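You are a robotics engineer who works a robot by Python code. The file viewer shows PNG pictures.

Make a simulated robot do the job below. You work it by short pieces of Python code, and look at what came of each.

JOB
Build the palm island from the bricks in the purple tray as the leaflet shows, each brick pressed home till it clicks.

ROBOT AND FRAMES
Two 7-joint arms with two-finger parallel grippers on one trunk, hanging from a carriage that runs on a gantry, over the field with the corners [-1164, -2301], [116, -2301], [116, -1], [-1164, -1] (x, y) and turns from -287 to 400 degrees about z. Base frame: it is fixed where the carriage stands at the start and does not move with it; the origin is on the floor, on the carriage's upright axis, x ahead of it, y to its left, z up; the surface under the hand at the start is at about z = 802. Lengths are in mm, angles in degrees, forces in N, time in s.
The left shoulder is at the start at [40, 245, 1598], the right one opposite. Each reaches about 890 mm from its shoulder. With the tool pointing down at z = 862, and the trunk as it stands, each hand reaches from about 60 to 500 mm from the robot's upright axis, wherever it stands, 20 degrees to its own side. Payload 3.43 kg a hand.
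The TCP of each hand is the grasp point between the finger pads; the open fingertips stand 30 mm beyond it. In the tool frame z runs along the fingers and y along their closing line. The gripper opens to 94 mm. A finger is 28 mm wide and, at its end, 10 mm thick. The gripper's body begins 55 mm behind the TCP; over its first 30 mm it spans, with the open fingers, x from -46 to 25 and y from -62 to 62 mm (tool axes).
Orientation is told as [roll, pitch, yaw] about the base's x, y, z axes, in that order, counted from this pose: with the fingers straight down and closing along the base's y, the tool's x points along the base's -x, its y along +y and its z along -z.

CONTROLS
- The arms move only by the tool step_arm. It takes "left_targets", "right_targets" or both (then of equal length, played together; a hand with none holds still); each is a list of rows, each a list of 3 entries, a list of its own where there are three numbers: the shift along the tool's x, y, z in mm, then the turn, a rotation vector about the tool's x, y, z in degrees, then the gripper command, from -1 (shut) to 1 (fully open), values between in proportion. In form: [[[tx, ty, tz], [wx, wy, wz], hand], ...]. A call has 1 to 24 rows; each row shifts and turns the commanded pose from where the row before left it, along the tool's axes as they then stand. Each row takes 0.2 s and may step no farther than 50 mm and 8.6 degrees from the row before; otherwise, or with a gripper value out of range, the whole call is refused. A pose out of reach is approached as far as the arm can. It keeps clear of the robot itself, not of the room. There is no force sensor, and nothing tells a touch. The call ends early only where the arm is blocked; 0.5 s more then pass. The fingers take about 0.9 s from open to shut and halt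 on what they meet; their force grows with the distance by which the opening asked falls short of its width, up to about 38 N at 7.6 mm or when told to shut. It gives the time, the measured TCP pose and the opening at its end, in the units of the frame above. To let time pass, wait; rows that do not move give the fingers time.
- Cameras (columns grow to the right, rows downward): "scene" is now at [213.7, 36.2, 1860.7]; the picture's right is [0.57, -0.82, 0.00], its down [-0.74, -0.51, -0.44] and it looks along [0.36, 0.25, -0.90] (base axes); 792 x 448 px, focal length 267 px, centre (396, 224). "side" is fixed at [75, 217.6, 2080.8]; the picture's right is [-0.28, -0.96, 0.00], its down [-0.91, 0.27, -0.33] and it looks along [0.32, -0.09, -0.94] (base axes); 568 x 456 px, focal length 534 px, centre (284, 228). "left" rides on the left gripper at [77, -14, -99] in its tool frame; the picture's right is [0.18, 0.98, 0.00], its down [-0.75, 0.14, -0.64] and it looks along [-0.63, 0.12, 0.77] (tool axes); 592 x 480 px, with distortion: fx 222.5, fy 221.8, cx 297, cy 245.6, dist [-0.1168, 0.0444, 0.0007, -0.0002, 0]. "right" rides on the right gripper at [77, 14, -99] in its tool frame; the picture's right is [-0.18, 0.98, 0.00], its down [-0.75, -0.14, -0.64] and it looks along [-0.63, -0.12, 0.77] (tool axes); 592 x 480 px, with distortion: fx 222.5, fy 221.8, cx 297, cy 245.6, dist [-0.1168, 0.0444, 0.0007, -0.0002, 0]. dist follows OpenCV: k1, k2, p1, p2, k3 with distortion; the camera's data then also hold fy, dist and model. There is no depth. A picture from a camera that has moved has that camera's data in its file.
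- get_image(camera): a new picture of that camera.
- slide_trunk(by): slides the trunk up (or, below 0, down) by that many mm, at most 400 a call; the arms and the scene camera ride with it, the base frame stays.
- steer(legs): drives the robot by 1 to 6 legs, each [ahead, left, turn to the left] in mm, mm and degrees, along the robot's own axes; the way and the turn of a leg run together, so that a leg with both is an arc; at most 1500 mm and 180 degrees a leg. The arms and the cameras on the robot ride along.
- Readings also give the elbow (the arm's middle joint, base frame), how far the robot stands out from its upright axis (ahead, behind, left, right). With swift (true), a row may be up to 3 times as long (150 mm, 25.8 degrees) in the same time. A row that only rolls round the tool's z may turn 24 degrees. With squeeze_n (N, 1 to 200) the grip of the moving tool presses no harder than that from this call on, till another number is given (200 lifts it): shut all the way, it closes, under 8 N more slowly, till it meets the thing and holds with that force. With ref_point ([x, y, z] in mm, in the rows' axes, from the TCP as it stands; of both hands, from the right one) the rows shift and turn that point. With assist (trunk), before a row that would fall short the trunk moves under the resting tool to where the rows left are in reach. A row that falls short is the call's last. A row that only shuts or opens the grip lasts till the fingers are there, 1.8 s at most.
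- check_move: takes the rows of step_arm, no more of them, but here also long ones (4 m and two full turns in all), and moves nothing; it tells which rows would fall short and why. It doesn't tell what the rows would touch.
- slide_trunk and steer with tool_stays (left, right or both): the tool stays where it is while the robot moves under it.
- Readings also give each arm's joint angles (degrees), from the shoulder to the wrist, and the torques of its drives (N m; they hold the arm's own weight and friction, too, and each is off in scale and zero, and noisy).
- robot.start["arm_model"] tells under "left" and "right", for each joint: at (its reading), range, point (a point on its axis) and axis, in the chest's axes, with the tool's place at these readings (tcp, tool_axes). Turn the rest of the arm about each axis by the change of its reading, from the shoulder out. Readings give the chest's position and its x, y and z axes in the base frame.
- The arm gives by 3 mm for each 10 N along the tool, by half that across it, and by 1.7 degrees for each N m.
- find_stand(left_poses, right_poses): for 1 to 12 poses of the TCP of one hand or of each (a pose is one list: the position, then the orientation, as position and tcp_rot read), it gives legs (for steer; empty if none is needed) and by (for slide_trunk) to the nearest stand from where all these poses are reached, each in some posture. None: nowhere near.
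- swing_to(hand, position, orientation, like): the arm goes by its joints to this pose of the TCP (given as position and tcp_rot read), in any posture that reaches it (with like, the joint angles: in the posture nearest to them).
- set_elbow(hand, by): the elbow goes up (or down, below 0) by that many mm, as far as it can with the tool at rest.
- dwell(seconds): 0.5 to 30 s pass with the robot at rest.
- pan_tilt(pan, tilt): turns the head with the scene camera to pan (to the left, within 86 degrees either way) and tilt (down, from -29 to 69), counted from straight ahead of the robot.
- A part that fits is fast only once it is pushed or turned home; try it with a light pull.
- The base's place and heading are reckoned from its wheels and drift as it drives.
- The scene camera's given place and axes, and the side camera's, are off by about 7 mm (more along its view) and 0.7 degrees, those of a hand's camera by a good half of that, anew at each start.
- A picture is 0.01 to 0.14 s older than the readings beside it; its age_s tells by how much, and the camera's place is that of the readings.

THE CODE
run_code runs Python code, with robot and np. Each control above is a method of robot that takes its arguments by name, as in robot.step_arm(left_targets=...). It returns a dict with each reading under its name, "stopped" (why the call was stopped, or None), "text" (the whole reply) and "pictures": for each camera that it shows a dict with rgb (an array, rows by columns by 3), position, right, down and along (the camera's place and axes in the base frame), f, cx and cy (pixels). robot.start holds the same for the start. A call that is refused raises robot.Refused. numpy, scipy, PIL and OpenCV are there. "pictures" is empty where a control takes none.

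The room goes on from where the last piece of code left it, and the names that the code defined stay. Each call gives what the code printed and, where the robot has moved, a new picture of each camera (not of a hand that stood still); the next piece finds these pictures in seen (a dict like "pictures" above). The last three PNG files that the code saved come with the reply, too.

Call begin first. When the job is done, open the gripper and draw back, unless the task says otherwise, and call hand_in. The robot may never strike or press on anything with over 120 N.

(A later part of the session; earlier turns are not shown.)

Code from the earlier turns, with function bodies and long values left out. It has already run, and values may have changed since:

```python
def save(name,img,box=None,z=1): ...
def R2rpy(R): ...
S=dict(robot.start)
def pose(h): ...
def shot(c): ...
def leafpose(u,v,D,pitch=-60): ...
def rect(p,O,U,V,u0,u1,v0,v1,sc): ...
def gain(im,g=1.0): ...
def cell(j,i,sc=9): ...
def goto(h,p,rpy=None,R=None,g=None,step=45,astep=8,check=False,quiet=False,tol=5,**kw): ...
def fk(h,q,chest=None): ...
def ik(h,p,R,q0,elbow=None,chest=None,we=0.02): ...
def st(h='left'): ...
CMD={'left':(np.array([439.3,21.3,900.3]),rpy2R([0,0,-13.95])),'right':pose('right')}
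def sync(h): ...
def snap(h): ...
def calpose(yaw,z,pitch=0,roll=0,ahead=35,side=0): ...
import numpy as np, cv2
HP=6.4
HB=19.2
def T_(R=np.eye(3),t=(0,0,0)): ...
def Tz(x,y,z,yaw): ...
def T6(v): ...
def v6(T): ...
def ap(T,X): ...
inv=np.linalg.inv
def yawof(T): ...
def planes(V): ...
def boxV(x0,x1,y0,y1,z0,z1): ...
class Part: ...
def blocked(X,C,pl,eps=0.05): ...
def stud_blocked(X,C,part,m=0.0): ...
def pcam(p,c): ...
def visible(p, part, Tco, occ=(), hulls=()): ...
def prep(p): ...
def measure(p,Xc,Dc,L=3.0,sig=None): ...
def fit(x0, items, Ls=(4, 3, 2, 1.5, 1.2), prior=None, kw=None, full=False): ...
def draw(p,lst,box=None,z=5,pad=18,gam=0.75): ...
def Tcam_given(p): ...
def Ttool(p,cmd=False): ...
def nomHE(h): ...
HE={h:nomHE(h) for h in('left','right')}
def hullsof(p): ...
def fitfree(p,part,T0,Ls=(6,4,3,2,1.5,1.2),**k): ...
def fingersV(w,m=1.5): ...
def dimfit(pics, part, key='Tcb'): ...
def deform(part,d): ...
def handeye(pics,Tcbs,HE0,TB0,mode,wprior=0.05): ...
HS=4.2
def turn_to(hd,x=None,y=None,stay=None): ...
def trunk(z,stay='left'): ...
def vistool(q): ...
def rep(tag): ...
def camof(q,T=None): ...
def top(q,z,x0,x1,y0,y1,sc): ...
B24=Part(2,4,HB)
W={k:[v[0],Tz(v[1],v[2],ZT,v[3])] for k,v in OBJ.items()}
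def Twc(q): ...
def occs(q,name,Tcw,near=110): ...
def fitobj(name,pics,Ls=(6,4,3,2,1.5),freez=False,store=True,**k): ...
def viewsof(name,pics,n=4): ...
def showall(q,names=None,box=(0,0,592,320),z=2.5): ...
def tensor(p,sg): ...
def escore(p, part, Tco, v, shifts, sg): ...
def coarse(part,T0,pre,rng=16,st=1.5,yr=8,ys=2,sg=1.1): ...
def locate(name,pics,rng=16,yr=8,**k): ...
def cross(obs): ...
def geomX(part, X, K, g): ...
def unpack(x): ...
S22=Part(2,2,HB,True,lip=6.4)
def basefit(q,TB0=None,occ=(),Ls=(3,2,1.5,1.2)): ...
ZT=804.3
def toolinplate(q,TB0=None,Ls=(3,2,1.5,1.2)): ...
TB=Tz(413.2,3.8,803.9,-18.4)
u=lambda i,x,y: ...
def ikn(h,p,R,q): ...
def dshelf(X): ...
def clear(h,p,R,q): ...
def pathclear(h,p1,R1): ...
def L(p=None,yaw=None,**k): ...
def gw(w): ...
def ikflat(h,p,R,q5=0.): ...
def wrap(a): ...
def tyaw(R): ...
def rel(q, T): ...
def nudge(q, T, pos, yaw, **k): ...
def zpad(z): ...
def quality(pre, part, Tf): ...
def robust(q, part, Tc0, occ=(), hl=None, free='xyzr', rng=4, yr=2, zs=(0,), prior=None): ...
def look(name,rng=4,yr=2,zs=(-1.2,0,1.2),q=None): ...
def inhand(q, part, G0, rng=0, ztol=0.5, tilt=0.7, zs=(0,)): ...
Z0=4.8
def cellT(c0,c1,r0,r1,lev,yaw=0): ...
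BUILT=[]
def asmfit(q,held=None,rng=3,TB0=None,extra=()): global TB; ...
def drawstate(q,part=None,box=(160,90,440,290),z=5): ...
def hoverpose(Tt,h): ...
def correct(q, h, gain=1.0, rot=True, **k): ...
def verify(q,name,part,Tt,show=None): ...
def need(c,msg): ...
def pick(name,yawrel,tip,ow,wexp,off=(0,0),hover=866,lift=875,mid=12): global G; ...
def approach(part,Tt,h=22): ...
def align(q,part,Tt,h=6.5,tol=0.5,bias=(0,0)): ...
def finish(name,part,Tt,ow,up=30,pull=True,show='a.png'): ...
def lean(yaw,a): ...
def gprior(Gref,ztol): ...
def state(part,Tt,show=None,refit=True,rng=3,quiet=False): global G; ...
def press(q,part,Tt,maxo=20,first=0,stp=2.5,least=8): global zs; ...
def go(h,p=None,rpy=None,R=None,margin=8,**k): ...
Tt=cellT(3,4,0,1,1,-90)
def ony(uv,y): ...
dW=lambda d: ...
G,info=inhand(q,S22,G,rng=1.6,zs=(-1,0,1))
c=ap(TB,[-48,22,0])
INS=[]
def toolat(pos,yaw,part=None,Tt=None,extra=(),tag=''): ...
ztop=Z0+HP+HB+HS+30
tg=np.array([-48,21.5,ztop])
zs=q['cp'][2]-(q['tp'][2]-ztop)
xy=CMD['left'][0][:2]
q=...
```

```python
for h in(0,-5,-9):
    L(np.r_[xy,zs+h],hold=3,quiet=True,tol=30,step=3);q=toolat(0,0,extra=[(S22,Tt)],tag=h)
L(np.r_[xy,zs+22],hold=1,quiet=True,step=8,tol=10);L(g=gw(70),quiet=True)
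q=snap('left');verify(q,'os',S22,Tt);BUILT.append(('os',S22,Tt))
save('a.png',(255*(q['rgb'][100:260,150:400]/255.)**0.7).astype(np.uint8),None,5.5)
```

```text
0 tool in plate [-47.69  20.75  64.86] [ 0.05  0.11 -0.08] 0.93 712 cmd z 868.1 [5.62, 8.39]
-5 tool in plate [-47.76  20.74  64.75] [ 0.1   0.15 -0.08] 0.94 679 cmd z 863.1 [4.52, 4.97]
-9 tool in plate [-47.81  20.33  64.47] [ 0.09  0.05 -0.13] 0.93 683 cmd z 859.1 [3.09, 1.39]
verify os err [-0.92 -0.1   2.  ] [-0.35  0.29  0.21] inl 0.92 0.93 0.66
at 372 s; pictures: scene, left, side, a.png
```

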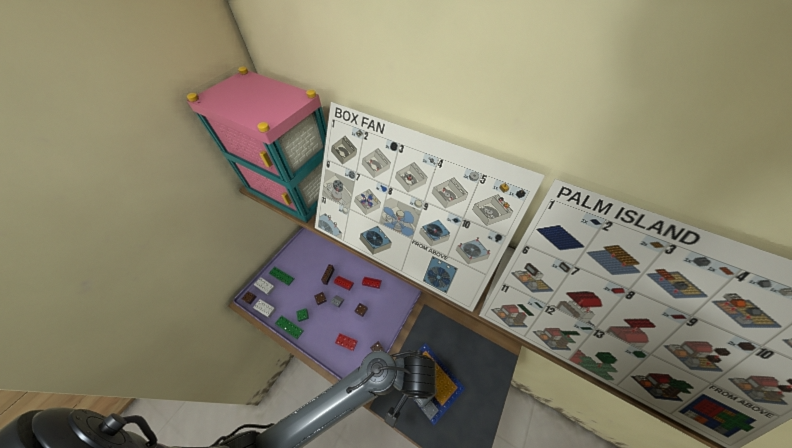

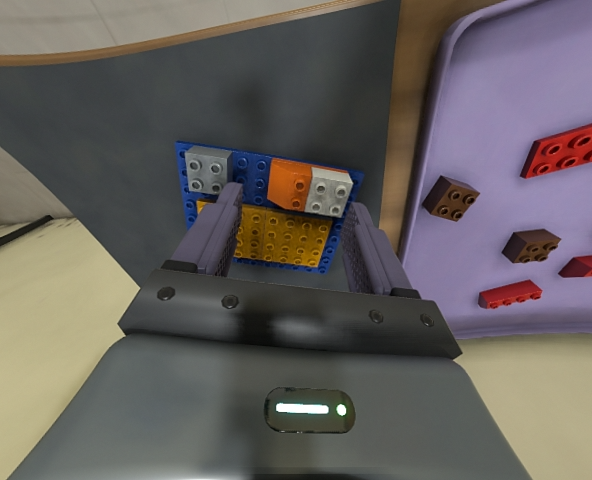

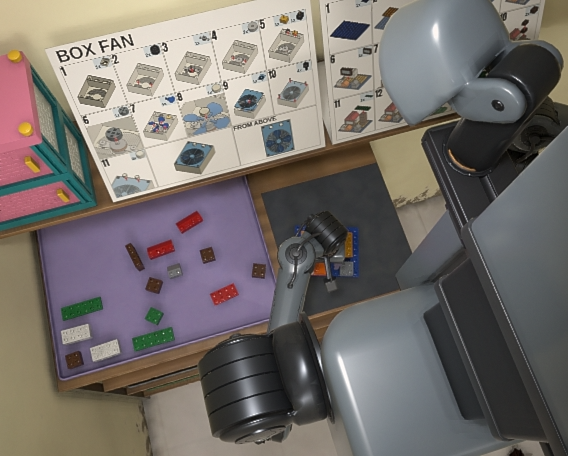

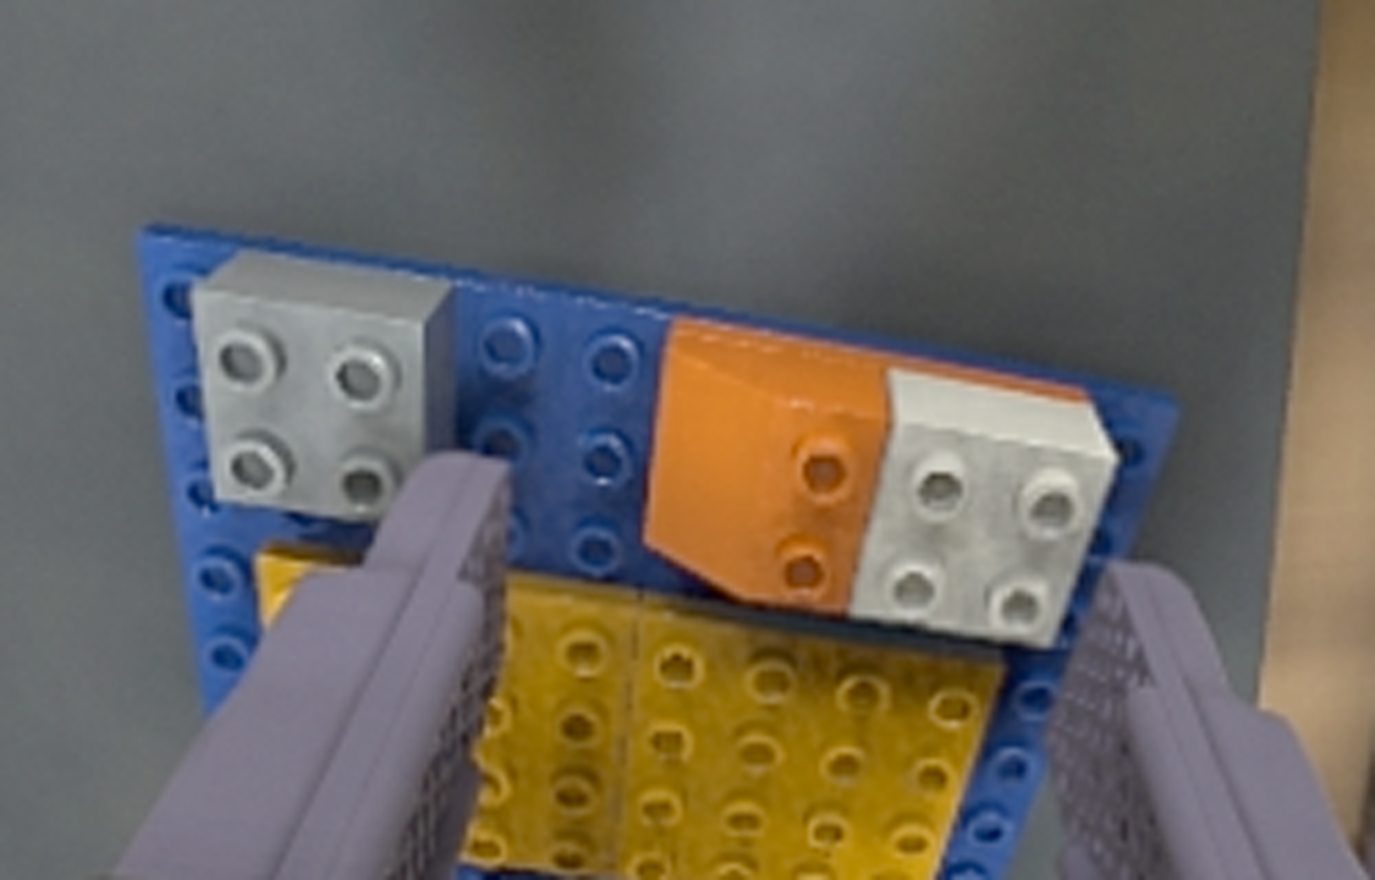

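```python
def seat(q,part,Tt,n,bias=(0,0),tries=4):
    maxo=n*1.25+2.5
    for k in range(tries):
        try: ok,q=press(q,part,Tt,maxo=maxo,least=max(7,n*0.9))
        except RuntimeError as e:
            print('retry:',e);ok=False;q=state(part,Tt,rng=1.5)
            if 'not on the studs' not in str(e): raise
        if ok: return ok,q
        L(np.r_[CMD['left'][0][:2],zs+7],hold=2,quiet=True,step=3);q=state(part,Tt,rng=1.5)
        q=align(q,part,Tt,bias=bias,tol=0.35)
    return False,q
def align(q,part,Tt,h=6.5,tol=0.45,bias=(0,0)):
    b=np.array([bias[0],bias[1],0.]);q['d']=q['d']-b
    if q['d'][2]>h+6: correct(q,h+3,gain=0.8,step=10);q=state(part,Tt);need(q['ok'],'poor fit');q['d']=q['d']-b
    for i in range(9):
        e=np.abs(q['d'][:2]).max()
        correct(q,h,gain=0.6 if e>1.3 else 0.35,rot=abs(q['rv'][2])>0.35 or np.abs(q['rv'][:2]).max()>0.8);q=state(part,Tt,rng=1.5);need(q['ok'],'poor fit');q['d']=q['d']-b
        if np.abs(q['d'][:2]).max()<tol and abs(q['rv'][2])<0.45: break
    return q
L([390,130,890],40,quiet=True);L([410,280,885],110,quiet=True,g=gw(41));L([445,370,874],175,quiet=True);print(S['left_joint angles'])
q=pick('gs',180,8,41,30.6,hover=866,lift=878);print(q['q'])
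Tt=cellT(7,8,0,1,3,-90)
L([420,330,882],150,quiet=True);L([390,160,915],80,quiet=True)
q=approach(S22,Tt);q=align(q,S22,Tt);save('b.png',drawstate(q,S22));print(q['q'])
```

```text
[-4.4, -0.3, 12.8, 95.5, 33.9, -91.3, 128.4]
gs tool in part [ 0.58 -0.52 63.1 ] 179.68 inl 0.99 qual 0.72 101 z 803.4 w 40.7
gs tool in part [ 0.18 -0.33 55.85] -179.73 inl 0.97 qual 0.7 103 z 803.4 w 40.7
gs tool in part [-0.16  0.13 38.66] 179.61 inl 0.92 qual 0.65 97 z 803.5 w 40.7
gs tool in part [-0.03  0.16 38.86] 179.63 inl 0.95 qual 0.63 66 z 803.3 w 30.6
  held: tool in part [-0.05  0.18 38.97] [ -0.17  -0.27 179.62] inl 0.96 qual 0.6 w 30.6
[-1.3, 1.0, 12.3, 92.5, 32.7, -91.8, 136.7]
err [ 0.27 -0.23 21.81] rot [-0.05  0.3  -0.05] | inl 0.95 848 0.92 | grip [-0.06  0.35 39.13] | cmd z 888.9 base [411.57   2.51] -18.23 tq [5.55, 9.65]
err [0.04 0.04 9.48] rot [-0.06 -0.   -0.05] | inl 0.95 784 0.9 | grip [ 0.03  0.35 39.21] | cmd z 876.6 base [410.64   1.77] -18.22 tq [5.89, 9.69]
err [0.19 0.05 6.51] rot [-0.1  -0.03 -0.03] | inl 0.94 775 0.92 | grip [ 0.03  0.34 39.21] | cmd z 873.6 base [411.91   2.78] -18.21 tq [5.98, 9.64]
[-3.1, 3.6, -48.7, 95.8, 0.2, -91.2, 120.0]
at 391 s; pictures: scene, left, side, a.png, b.png
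```

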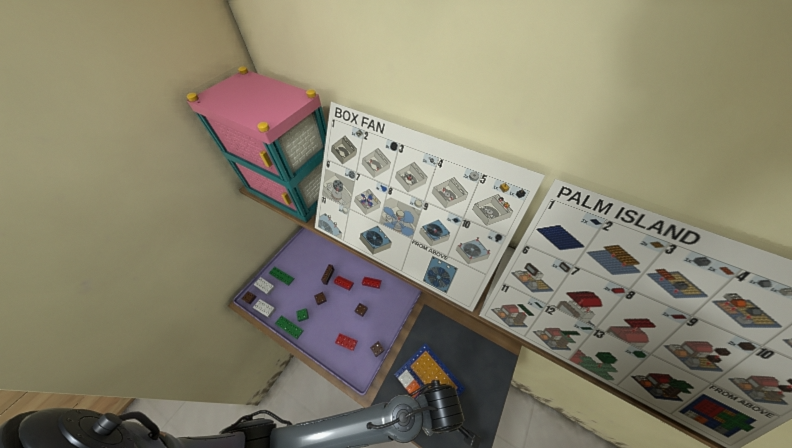

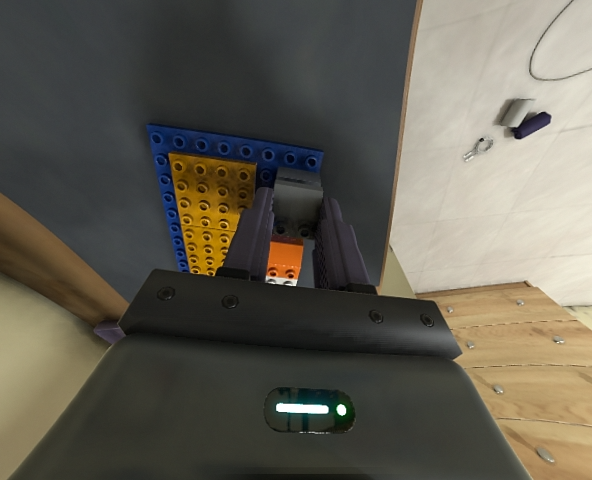

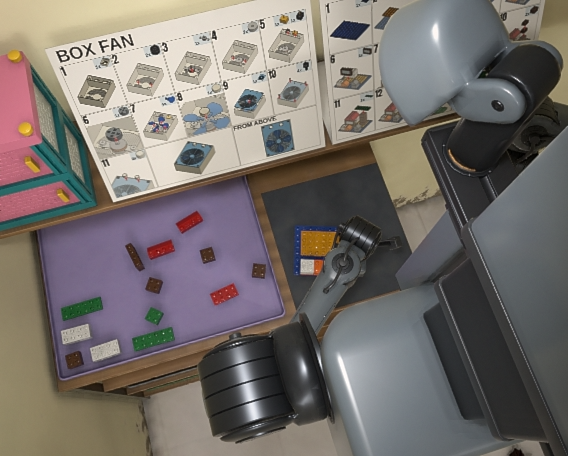

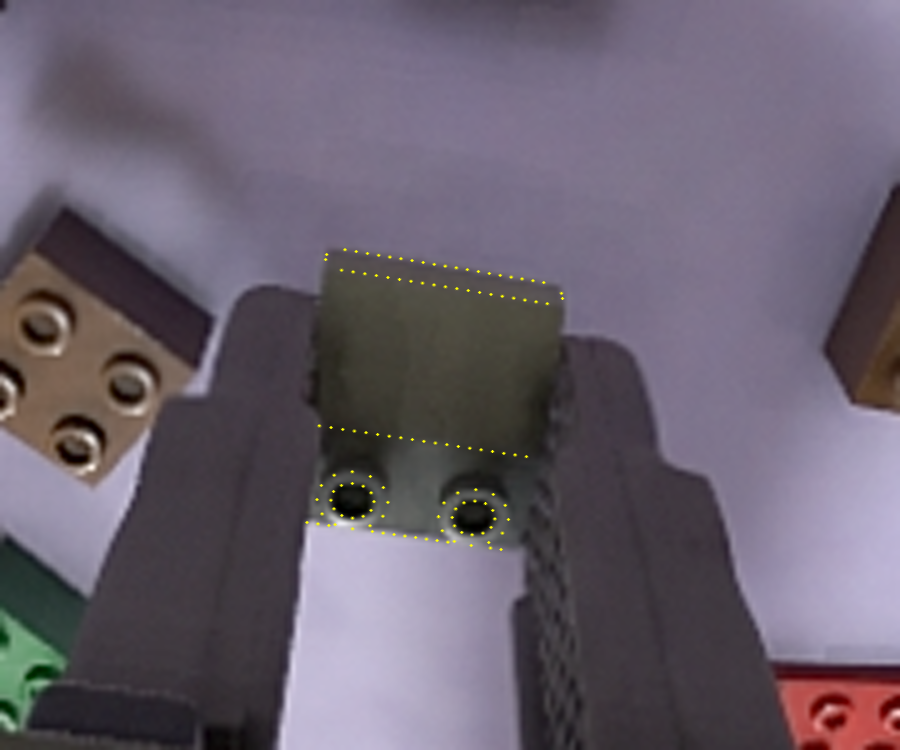

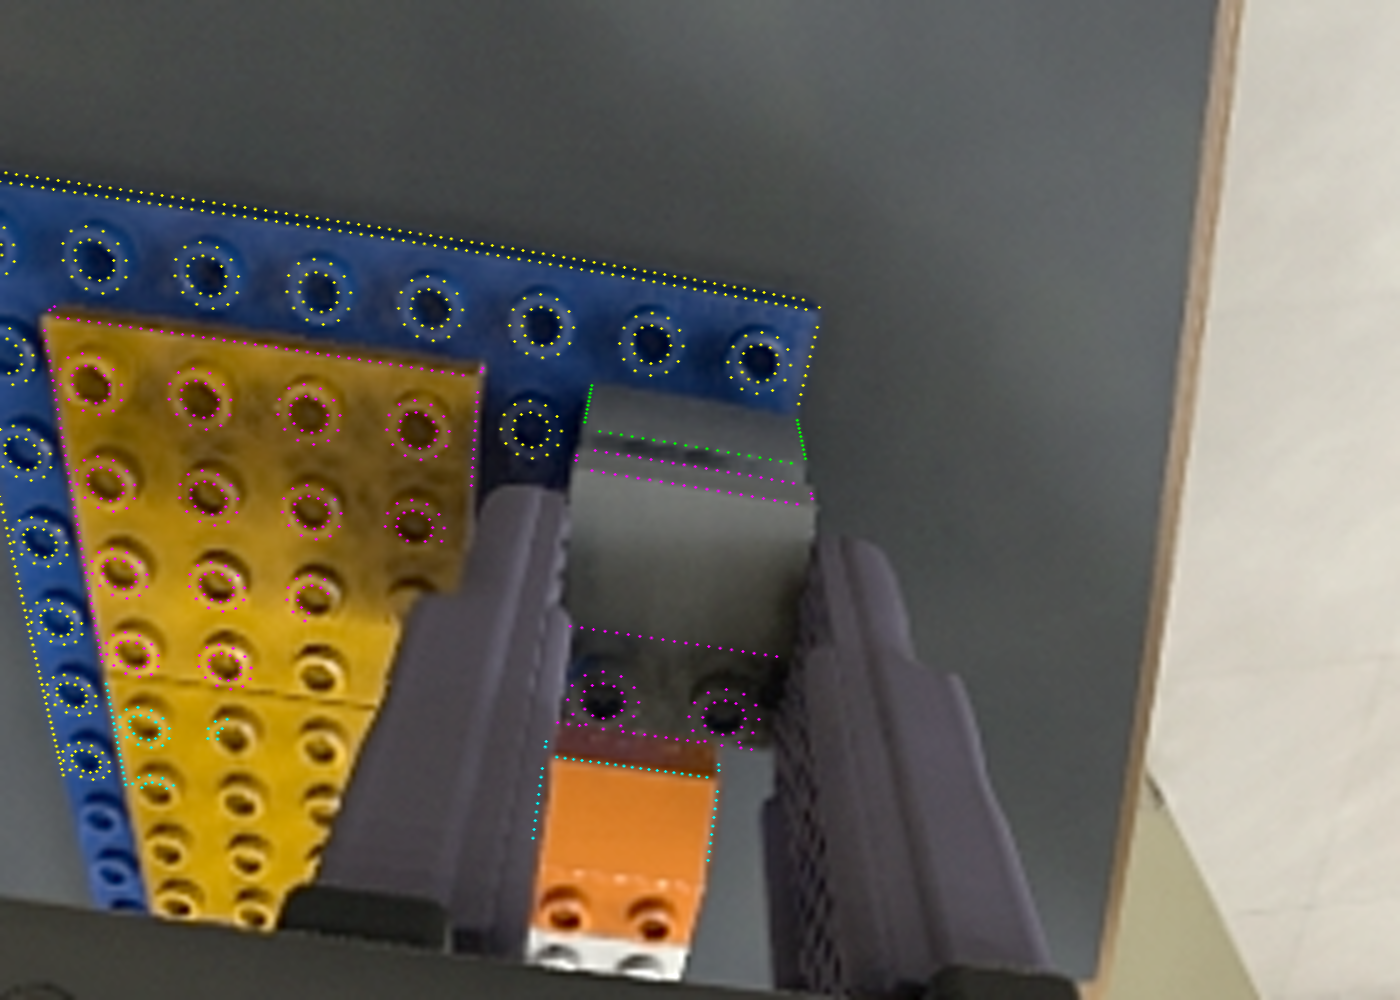

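```python
ok,q=seat(q,S22,Tt,4)
if ok: q=finish('gs',S22,Tt,40,up=35,pull=False)
```

```text
err [0.07 0.82 2.4 ] rot [-0.02 -0.07 -0.12] | inl 0.94 757 0.95 | grip [-0.01  0.33 39.18] | cmd z 869.1 base [410.87   2.09] -18.02 tq [5.43, 8.92]
  0.0 err [0.09 0.78 2.09] rot [ 0.11 -0.11 -0.12] | inl 0.94 755 0.96 | grip [-0.04  0.34 39.1 ] | cmd z 867.1 base [410.88   2.14] -18.04 tq [4.53, 7.96]
 -2.5 err [0.12 0.77 1.59] rot [ 0.01 -0.04 -0.14] | inl 0.94 753 0.91 | grip [-0.03  0.3  39.12] | cmd z 864.6 base [409.77   2.5 ] -18.01 tq [3.87, 6.2]
 -5.0 err [ 0.14  0.89 -1.08] rot [ 0.03  0.01 -0.2 ] | inl 0.94 732 0.88 | grip [ 0.01  0.3  39.17] | cmd z 862.1 base [410.44   2.34] -18.00 tq [3.89, 6.53]
 -8.0 err [ 0.15  0.91 -1.15] rot [-0.    0.04 -0.18] | inl 0.94 730 0.88 | grip [ 0.06  0.32 39.22] | cmd z 859.1 base [410.53   2.33] -18.00 tq [3.03, 3.51]
eased err [ 0.12  0.93 -1.14] rot [ 0.01  0.   -0.15] | inl 0.94 721 0.92 | grip [ 0.09  0.31 39.28] | cmd z 865.4 base [410.47   2.23] -18.02 tq [4.63, 8.21]
CLICK
verify gs err [-0.04  0.12  0.14] [0.44 0.52 0.57] inl 0.91 0.91 0.73
at 398 s; pictures: scene, left, side, a.png
```

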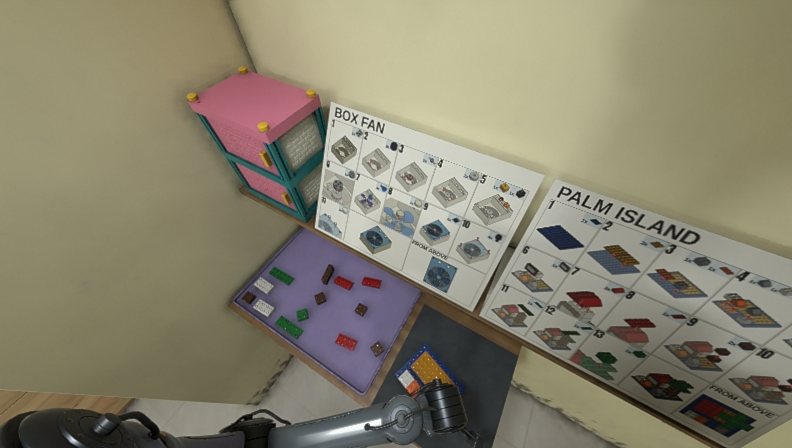

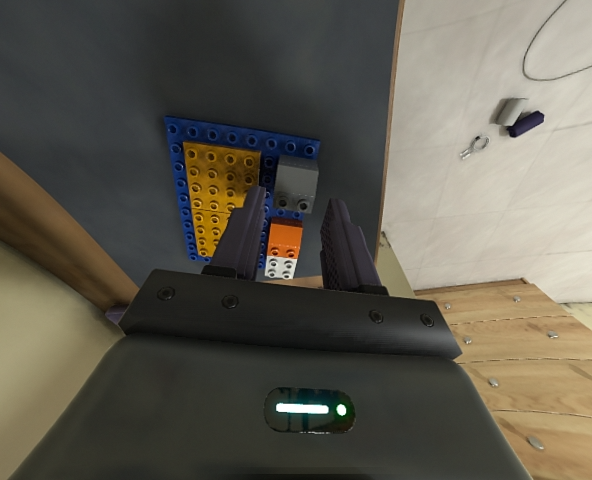

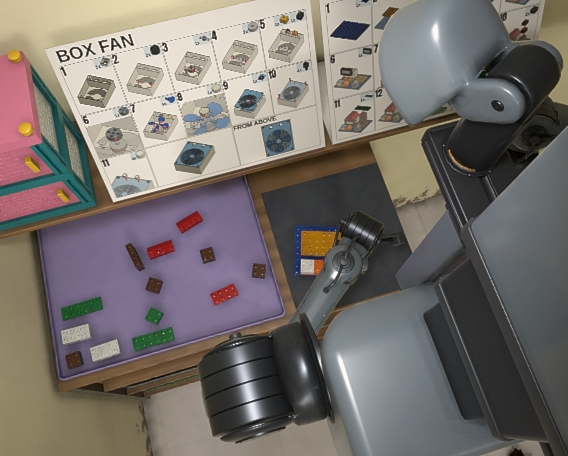

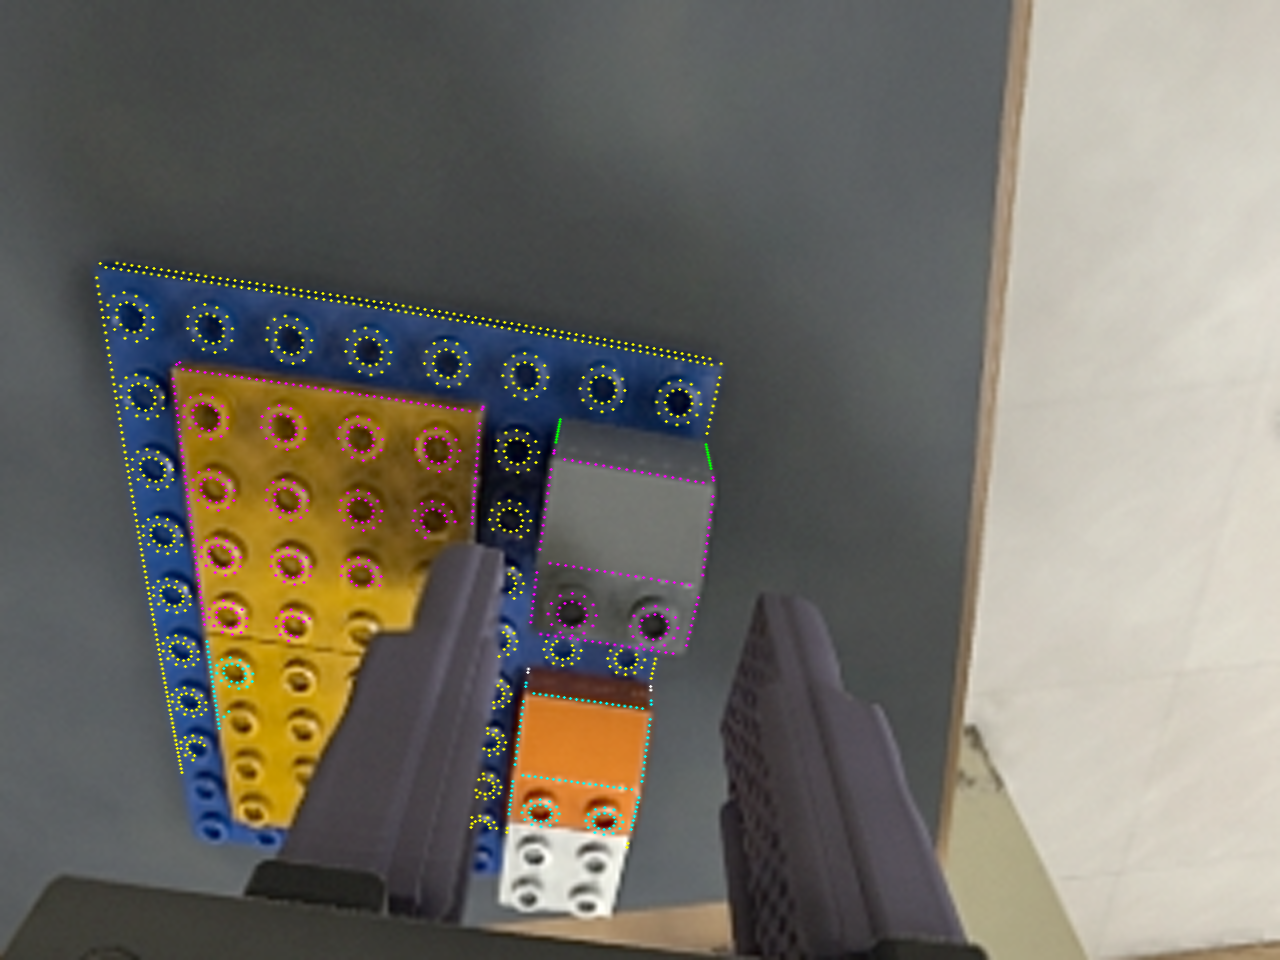

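```python
def toolz(q): return np.mean([q['tcp'][2],(Tcam_given(q)@inv(nomHE('left')))[2,3]])
GZ=None
def look(name,rng=4,yr=2,zs=(0,),q=None):
    q=q or snap('left');Tcw=inv(Twc(q));part,T0=W[name];T0=T0.copy();zf=ZT+q['tcp'][2]-toolz(q)
    pr=lambda T:np.array([((Twc(q)@T)[2,3]-zf)/0.3])
    T0[2,3]=zf
    Tc,info=robust(q,part,Tcw@T0,occs(q,name,Tcw),rng=rng,yr=yr,zs=zs,prior=pr);T=Twc(q)@Tc;W[name][1]=T;p,y=rel(q,T)
    print(name,'tool in part',p,round(y,2),'inl',info['inl'],'qual',info['qual'],info['n'],'dz',round(T[2,3]-zf,1),'w',q['w']);q['info']=info;return q,T
_pick=pick
def pick(name,yawrel,tip,ow,wexp,**k):
    global GZ
    part=W[name][0];q=_pick(name,yawrel,tip,ow,wexp,**k);GZ=inv(G)[2,3] if tip<part.h else None;return q
def inhand(q,part,G0,rng=0,ztol=0.15,zs=(0,)):
    Tc,info=robust(q,part,inv(HE['left'])@G0,free='xyzabr',rng=rng,zs=zs,prior=gprior(G0,ztol));G=HE['left']@Tc;E=inv(G)
    print('  held: tool in part',E[:3,3],R2rpy(E[:3,:3]),'inl',info['inl'],'qual',info['qual'],'w',q['w']);return G,info
_gprior=gprior
def gprior(Gref,ztol):
    if GZ is not None and ztol==0.4:
        E=inv(Gref);E[2,3]=GZ;return _gprior(inv(E),0.12)
    return _gprior(Gref,ztol)
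L([370,100,915],75,quiet=True,g=gw(38));L([360,400,890],85,quiet=True);L([330,560,880],92,quiet=True);print(S['left_joint angles'])
q=pick('wB',90,20.0,38,24.4,hover=868,lift=900);print(q['q'])
Tt=cellT(1,4,5,6,1,0)
L([380,400,905],80,quiet=True);L([420,120,905],72,quiet=True)
p,R=hoverpose(Tt,22);L(np.r_[p[:2]-[8,0],892],72,quiet=True)
q=approach(B24,Tt,h=18);q=align(q,B24,Tt);save('b.png',drawstate(q,B24));print(q['q'])
```

```text
[-0.6, -1.6, 56.8, 93.6, -5.8, -91.9, 40.9]
wB tool in part [ 0.11 -1.32 64.39] 89.83 inl 0.97 qual 0.79 237 dz 0.0 w 38.4
wB tool in part [ 0.06  0.19 56.09] 90.33 inl 0.94 qual 0.79 239 dz 0.1 w 38.4
wB tool in part [-0.02  0.03 49.68] 89.83 inl 0.96 qual 0.8 238 dz -0.0 w 38.4
wB tool in part [ 0.33 -0.14 49.66] 89.75 inl 0.94 qual 0.75 164 dz -0.0 w 24.5
  held: tool in part [ 0.37 -0.08 49.7 ] [ 0.05 -0.2  89.71] inl 0.93 qual 0.69 w 24.5
[-0.6, -1.3, 57.8, 96.5, -5.4, -94.8, 39.9]
err [-1.24 -0.43 16.92] rot [-0.35  0.11  0.29] | inl 0.87 1273 0.92 | grip [ 0.32  0.05 49.63] | cmd z 882.8 base [410.74   2.36] -18.06 tq [8.83, 9.69]
err [0.44 0.28 9.57] rot [-0.37 -0.01 -0.24] | inl 0.86 1303 0.91 | grip [ 0.33  0.02 49.64] | cmd z 875.4 base [411.19   2.64] -18.05 tq [9.05, 9.59]
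err [-0.34 -0.54  6.43] rot [-0.39  0.05 -0.19] | inl 0.86 1282 0.93 | grip [ 0.33 -0.   49.68] | cmd z 872.3 base [412.25   2.09] -18.07 tq [9.33, 9.73]
err [-0.26 -0.56  6.52] rot [-0.37  0.07 -0.23] | inl 0.86 1204 0.91 | grip [ 0.31 -0.01 49.68] | cmd z 872.4 base [412.16   2.03] -18.05 tq [9.53, 9.15]
err [-0.26 -0.57  6.47] rot [-0.39  0.08 -0.22] | inl 0.86 1222 0.91 | grip [ 0.32 -0.02 49.7 ] | cmd z 872.4 base [412.16   2.03] -18.06 tq [9.36, 9.42]
err [0.39 0.26 6.36] rot [-0.36  0.08 -0.24] | inl 0.85 1232 0.91 | grip [ 0.32 -0.01 49.7 ] | cmd z 872.4 base [410.19   3.06] -18.05 tq [9.7, 9.47]
[2.3, -1.5, -33.2, 87.4, 0.2, -90.2, 104.4]
at 416 s; pictures: scene, left, side, a.png, b.png
```

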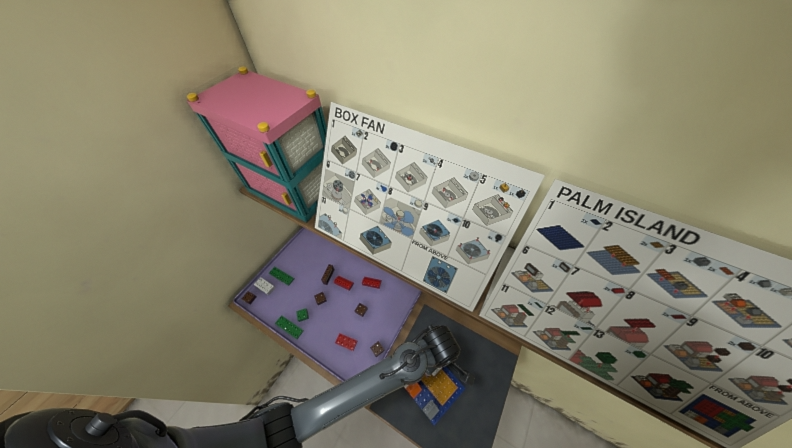

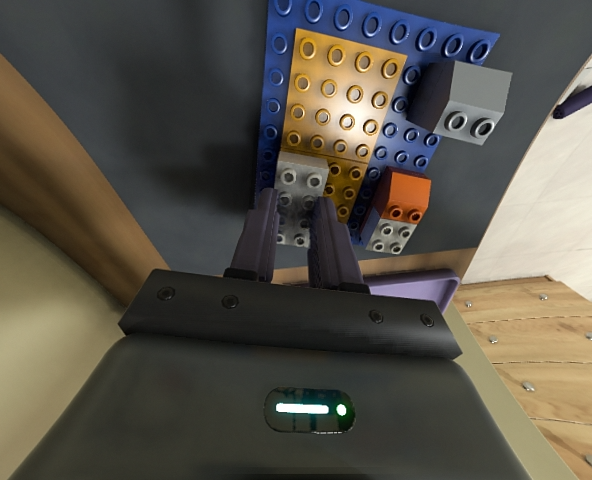

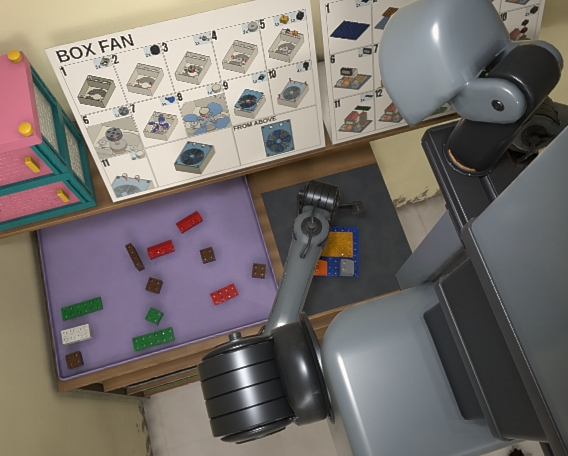

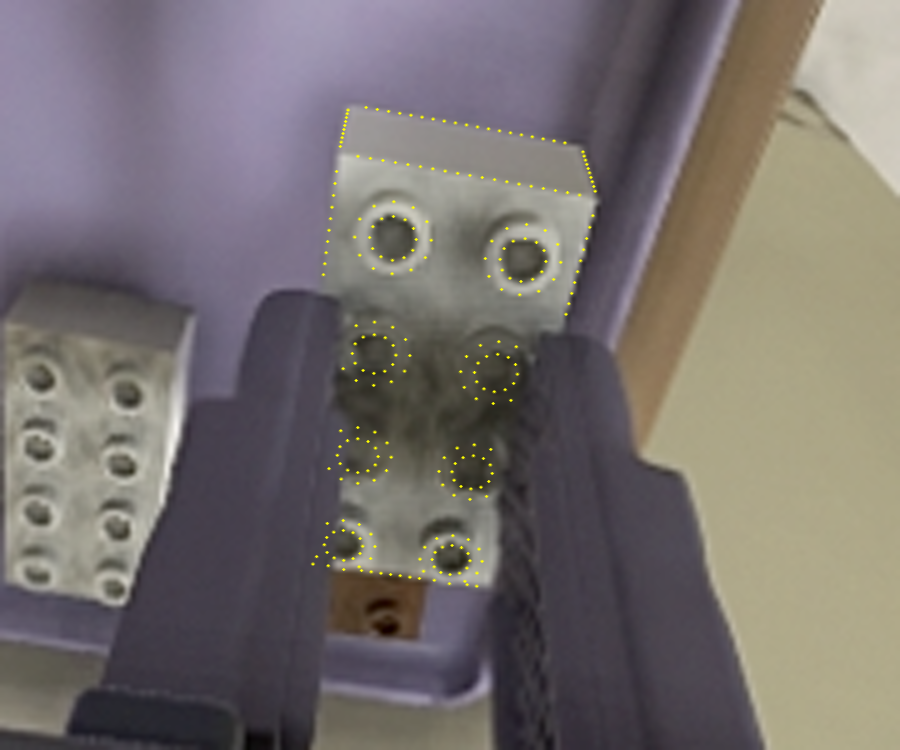

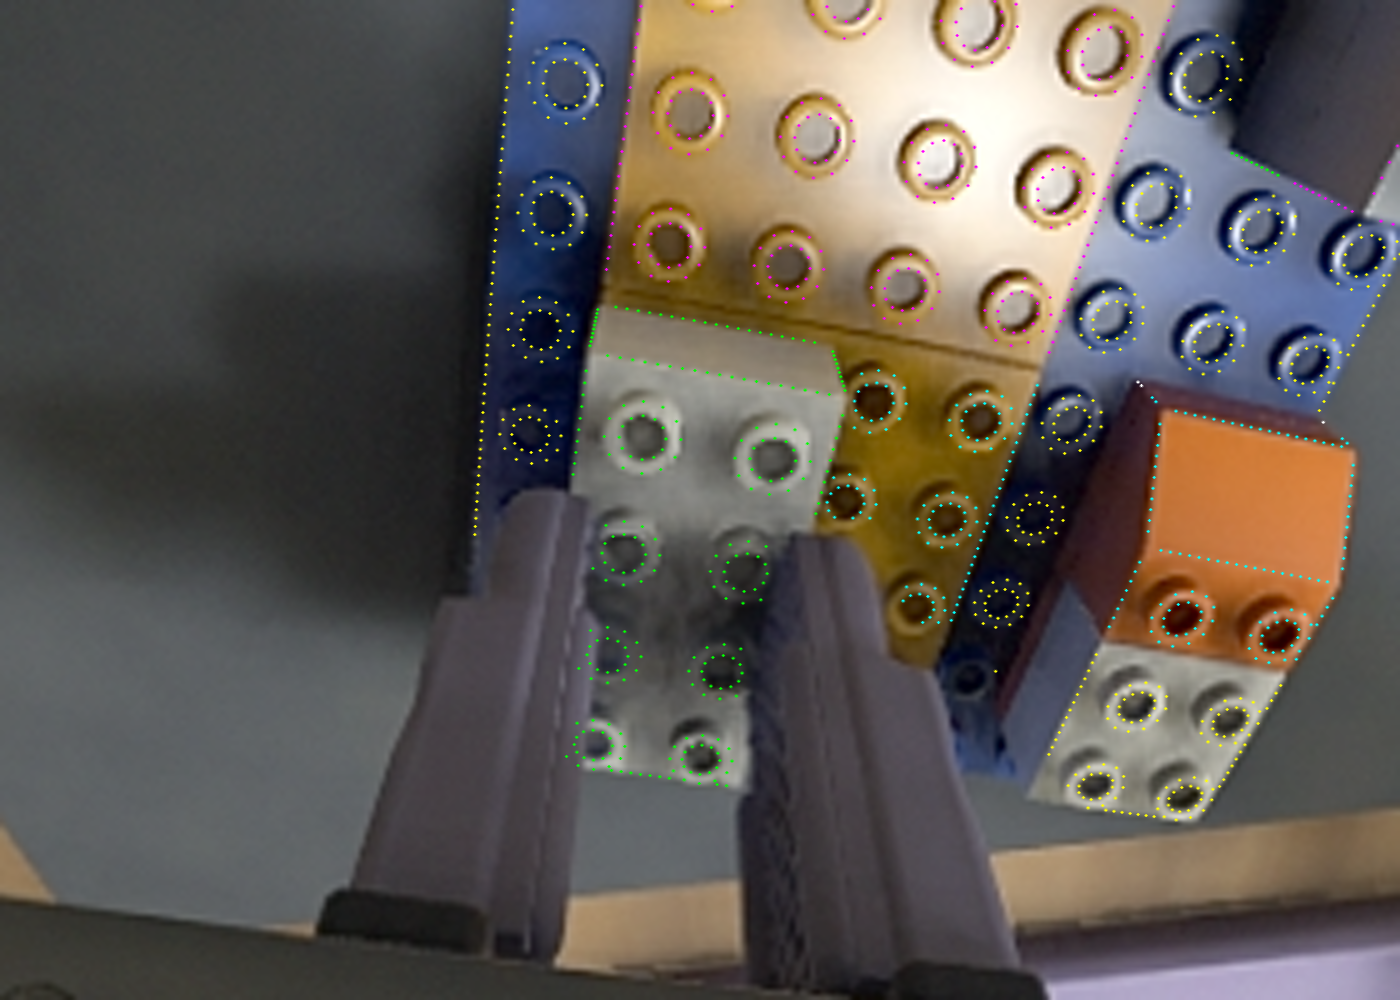

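```python
ok,q=seat(q,B24,Tt,8)
need(ok,'no click')
q=finish('wB',B24,Tt,36,up=20,pull=False,show='c.png')
L([425,110,890],75,quiet=True,g=gw(42));L([390,400,890],85,quiet=True);L([378,600,880],89,quiet=True);print(S['left_joint angles'])
q=pick('wA',90,10,42,30.6,hover=868,lift=895);print(q['q'])
Tt=cellT(1,4,5,6,4,0)
L([380,560,897],88,quiet=True);L([390,400,900],80,quiet=True);L([425,120,900],72,quiet=True)
p,R=hoverpose(Tt,22);L(np.r_[p[:2]-[8,0],893],72,quiet=True)
q=approach(B24,Tt,h=14);q=align(q,B24,Tt);save('b.png',drawstate(q,B24));print(q['q'])
```

```text
err [0.   0.08 3.49] rot [-0.38  0.1   0.01] | inl 0.86 1224 0.9 | grip [ 0.32 -0.01 49.68] | cmd z 868.0 base [411.18   1.08] -18.18 tq [8.76, 8.5]
  0.0 err [0.02 0.06 3.32] rot [-0.37  0.17  0.02] | inl 0.86 1208 0.92 | grip [ 0.33 -0.01 49.67] | cmd z 866.0 base [411.16   1.13] -18.19 tq [8.26, 7.23]
 -2.5 err [ 0.06 -0.01  3.14] rot [-0.29  0.19  0.01] | inl 0.86 1205 0.91 | grip [ 0.32 -0.01 49.65] | cmd z 863.5 base [411.11   1.28] -18.19 tq [6.75, 5.58]
 -5.0 err [0.15 0.03 2.9 ] rot [-0.24  0.27 -0.  ] | inl 0.85 1218 0.94 | grip [ 0.33  0.   49.57] | cmd z 861.0 base [411.59   1.95] -18.20 tq [5.79, 4.32]
 -7.5 err [0.26 0.06 0.26] rot [-0.2   0.18 -0.11] | inl 0.85 1256 0.93 | grip [ 0.29  0.03 49.51] | cmd z 858.5 base [410.2    2.09] -18.21 tq [5.84, 4.47]
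-10.5 err [ 0.15  0.1  -0.02] rot [-0.13  0.11 -0.04] | inl 0.86 1203 0.92 | grip [ 0.37  0.04 49.32] | cmd z 855.5 base [410.29   1.98] -18.16 tq [4.9, 2.02]
eased err [0.15 0.05 0.07] rot [-0.15  0.12 -0.06] | inl 0.86 1201 0.93 | grip [ 0.31  0.08 49.22] | cmd z 865.1 base [409.88   2.03] -18.26 tq [7.88, 8.52]
CLICK
verify wB err [ 0.26 -0.24  0.33] [-0.55  0.   -0.13] inl 0.87 0.95 0.83
[5.5, 7.6, 55.0, 81.1, -13.5, -90.5, 47.3]
wA tool in part [-1.89 -0.23 64.  ] 89.98 inl 0.97 qual 0.84 246 dz -0.1 w 42.4
wA tool in part [-0.27 -1.06 56.62] 89.86 inl 0.97 qual 0.82 240 dz -0.1 w 42.4
wA tool in part [-0.16  0.45 39.67] 89.91 inl 0.98 qual 0.82 238 dz 0.1 w 42.4
wA tool in part [ 0.32  0.34 39.83] 89.75 inl 0.94 qual 0.79 190 dz 0.2 w 30.7
  held: tool in part [ 0.35  0.48 39.77] [-0.05  0.29 89.72] inl 0.95 qual 0.77 w 30.7
[7.4, 10.8, 56.8, 78.8, -13.0, -91.8, 45.1]
err [-0.88  1.19 13.5 ] rot [ 0.15 -0.16  0.43] | inl 0.87 1300 0.92 | grip [ 0.4   0.59 39.73] | cmd z 888.1 base [410.89   1.47] -18.10 tq [9.82, 9.38]
err [-0.1   0.53  9.44] rot [ 0.15 -0.11 -0.08] | inl 0.87 1263 0.9 | grip [ 0.39  0.59 39.73] | cmd z 884.1 base [410.23   2.8 ] -18.18 tq [8.8, 9.77]
err [-0.01  0.39  6.4 ] rot [ 0.2  -0.13 -0.11] | inl 0.86 1320 0.93 | grip [ 0.38  0.59 39.73] | cmd z 881.1 base [410.19   1.72] -18.17 tq [9.42, 9.74]
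[2.0, -1.2, -32.5, 89.3, -3.5, -91.5, 107.4]
at 441 s; pictures: scene, left, side, c.png, a.png, b.png
```

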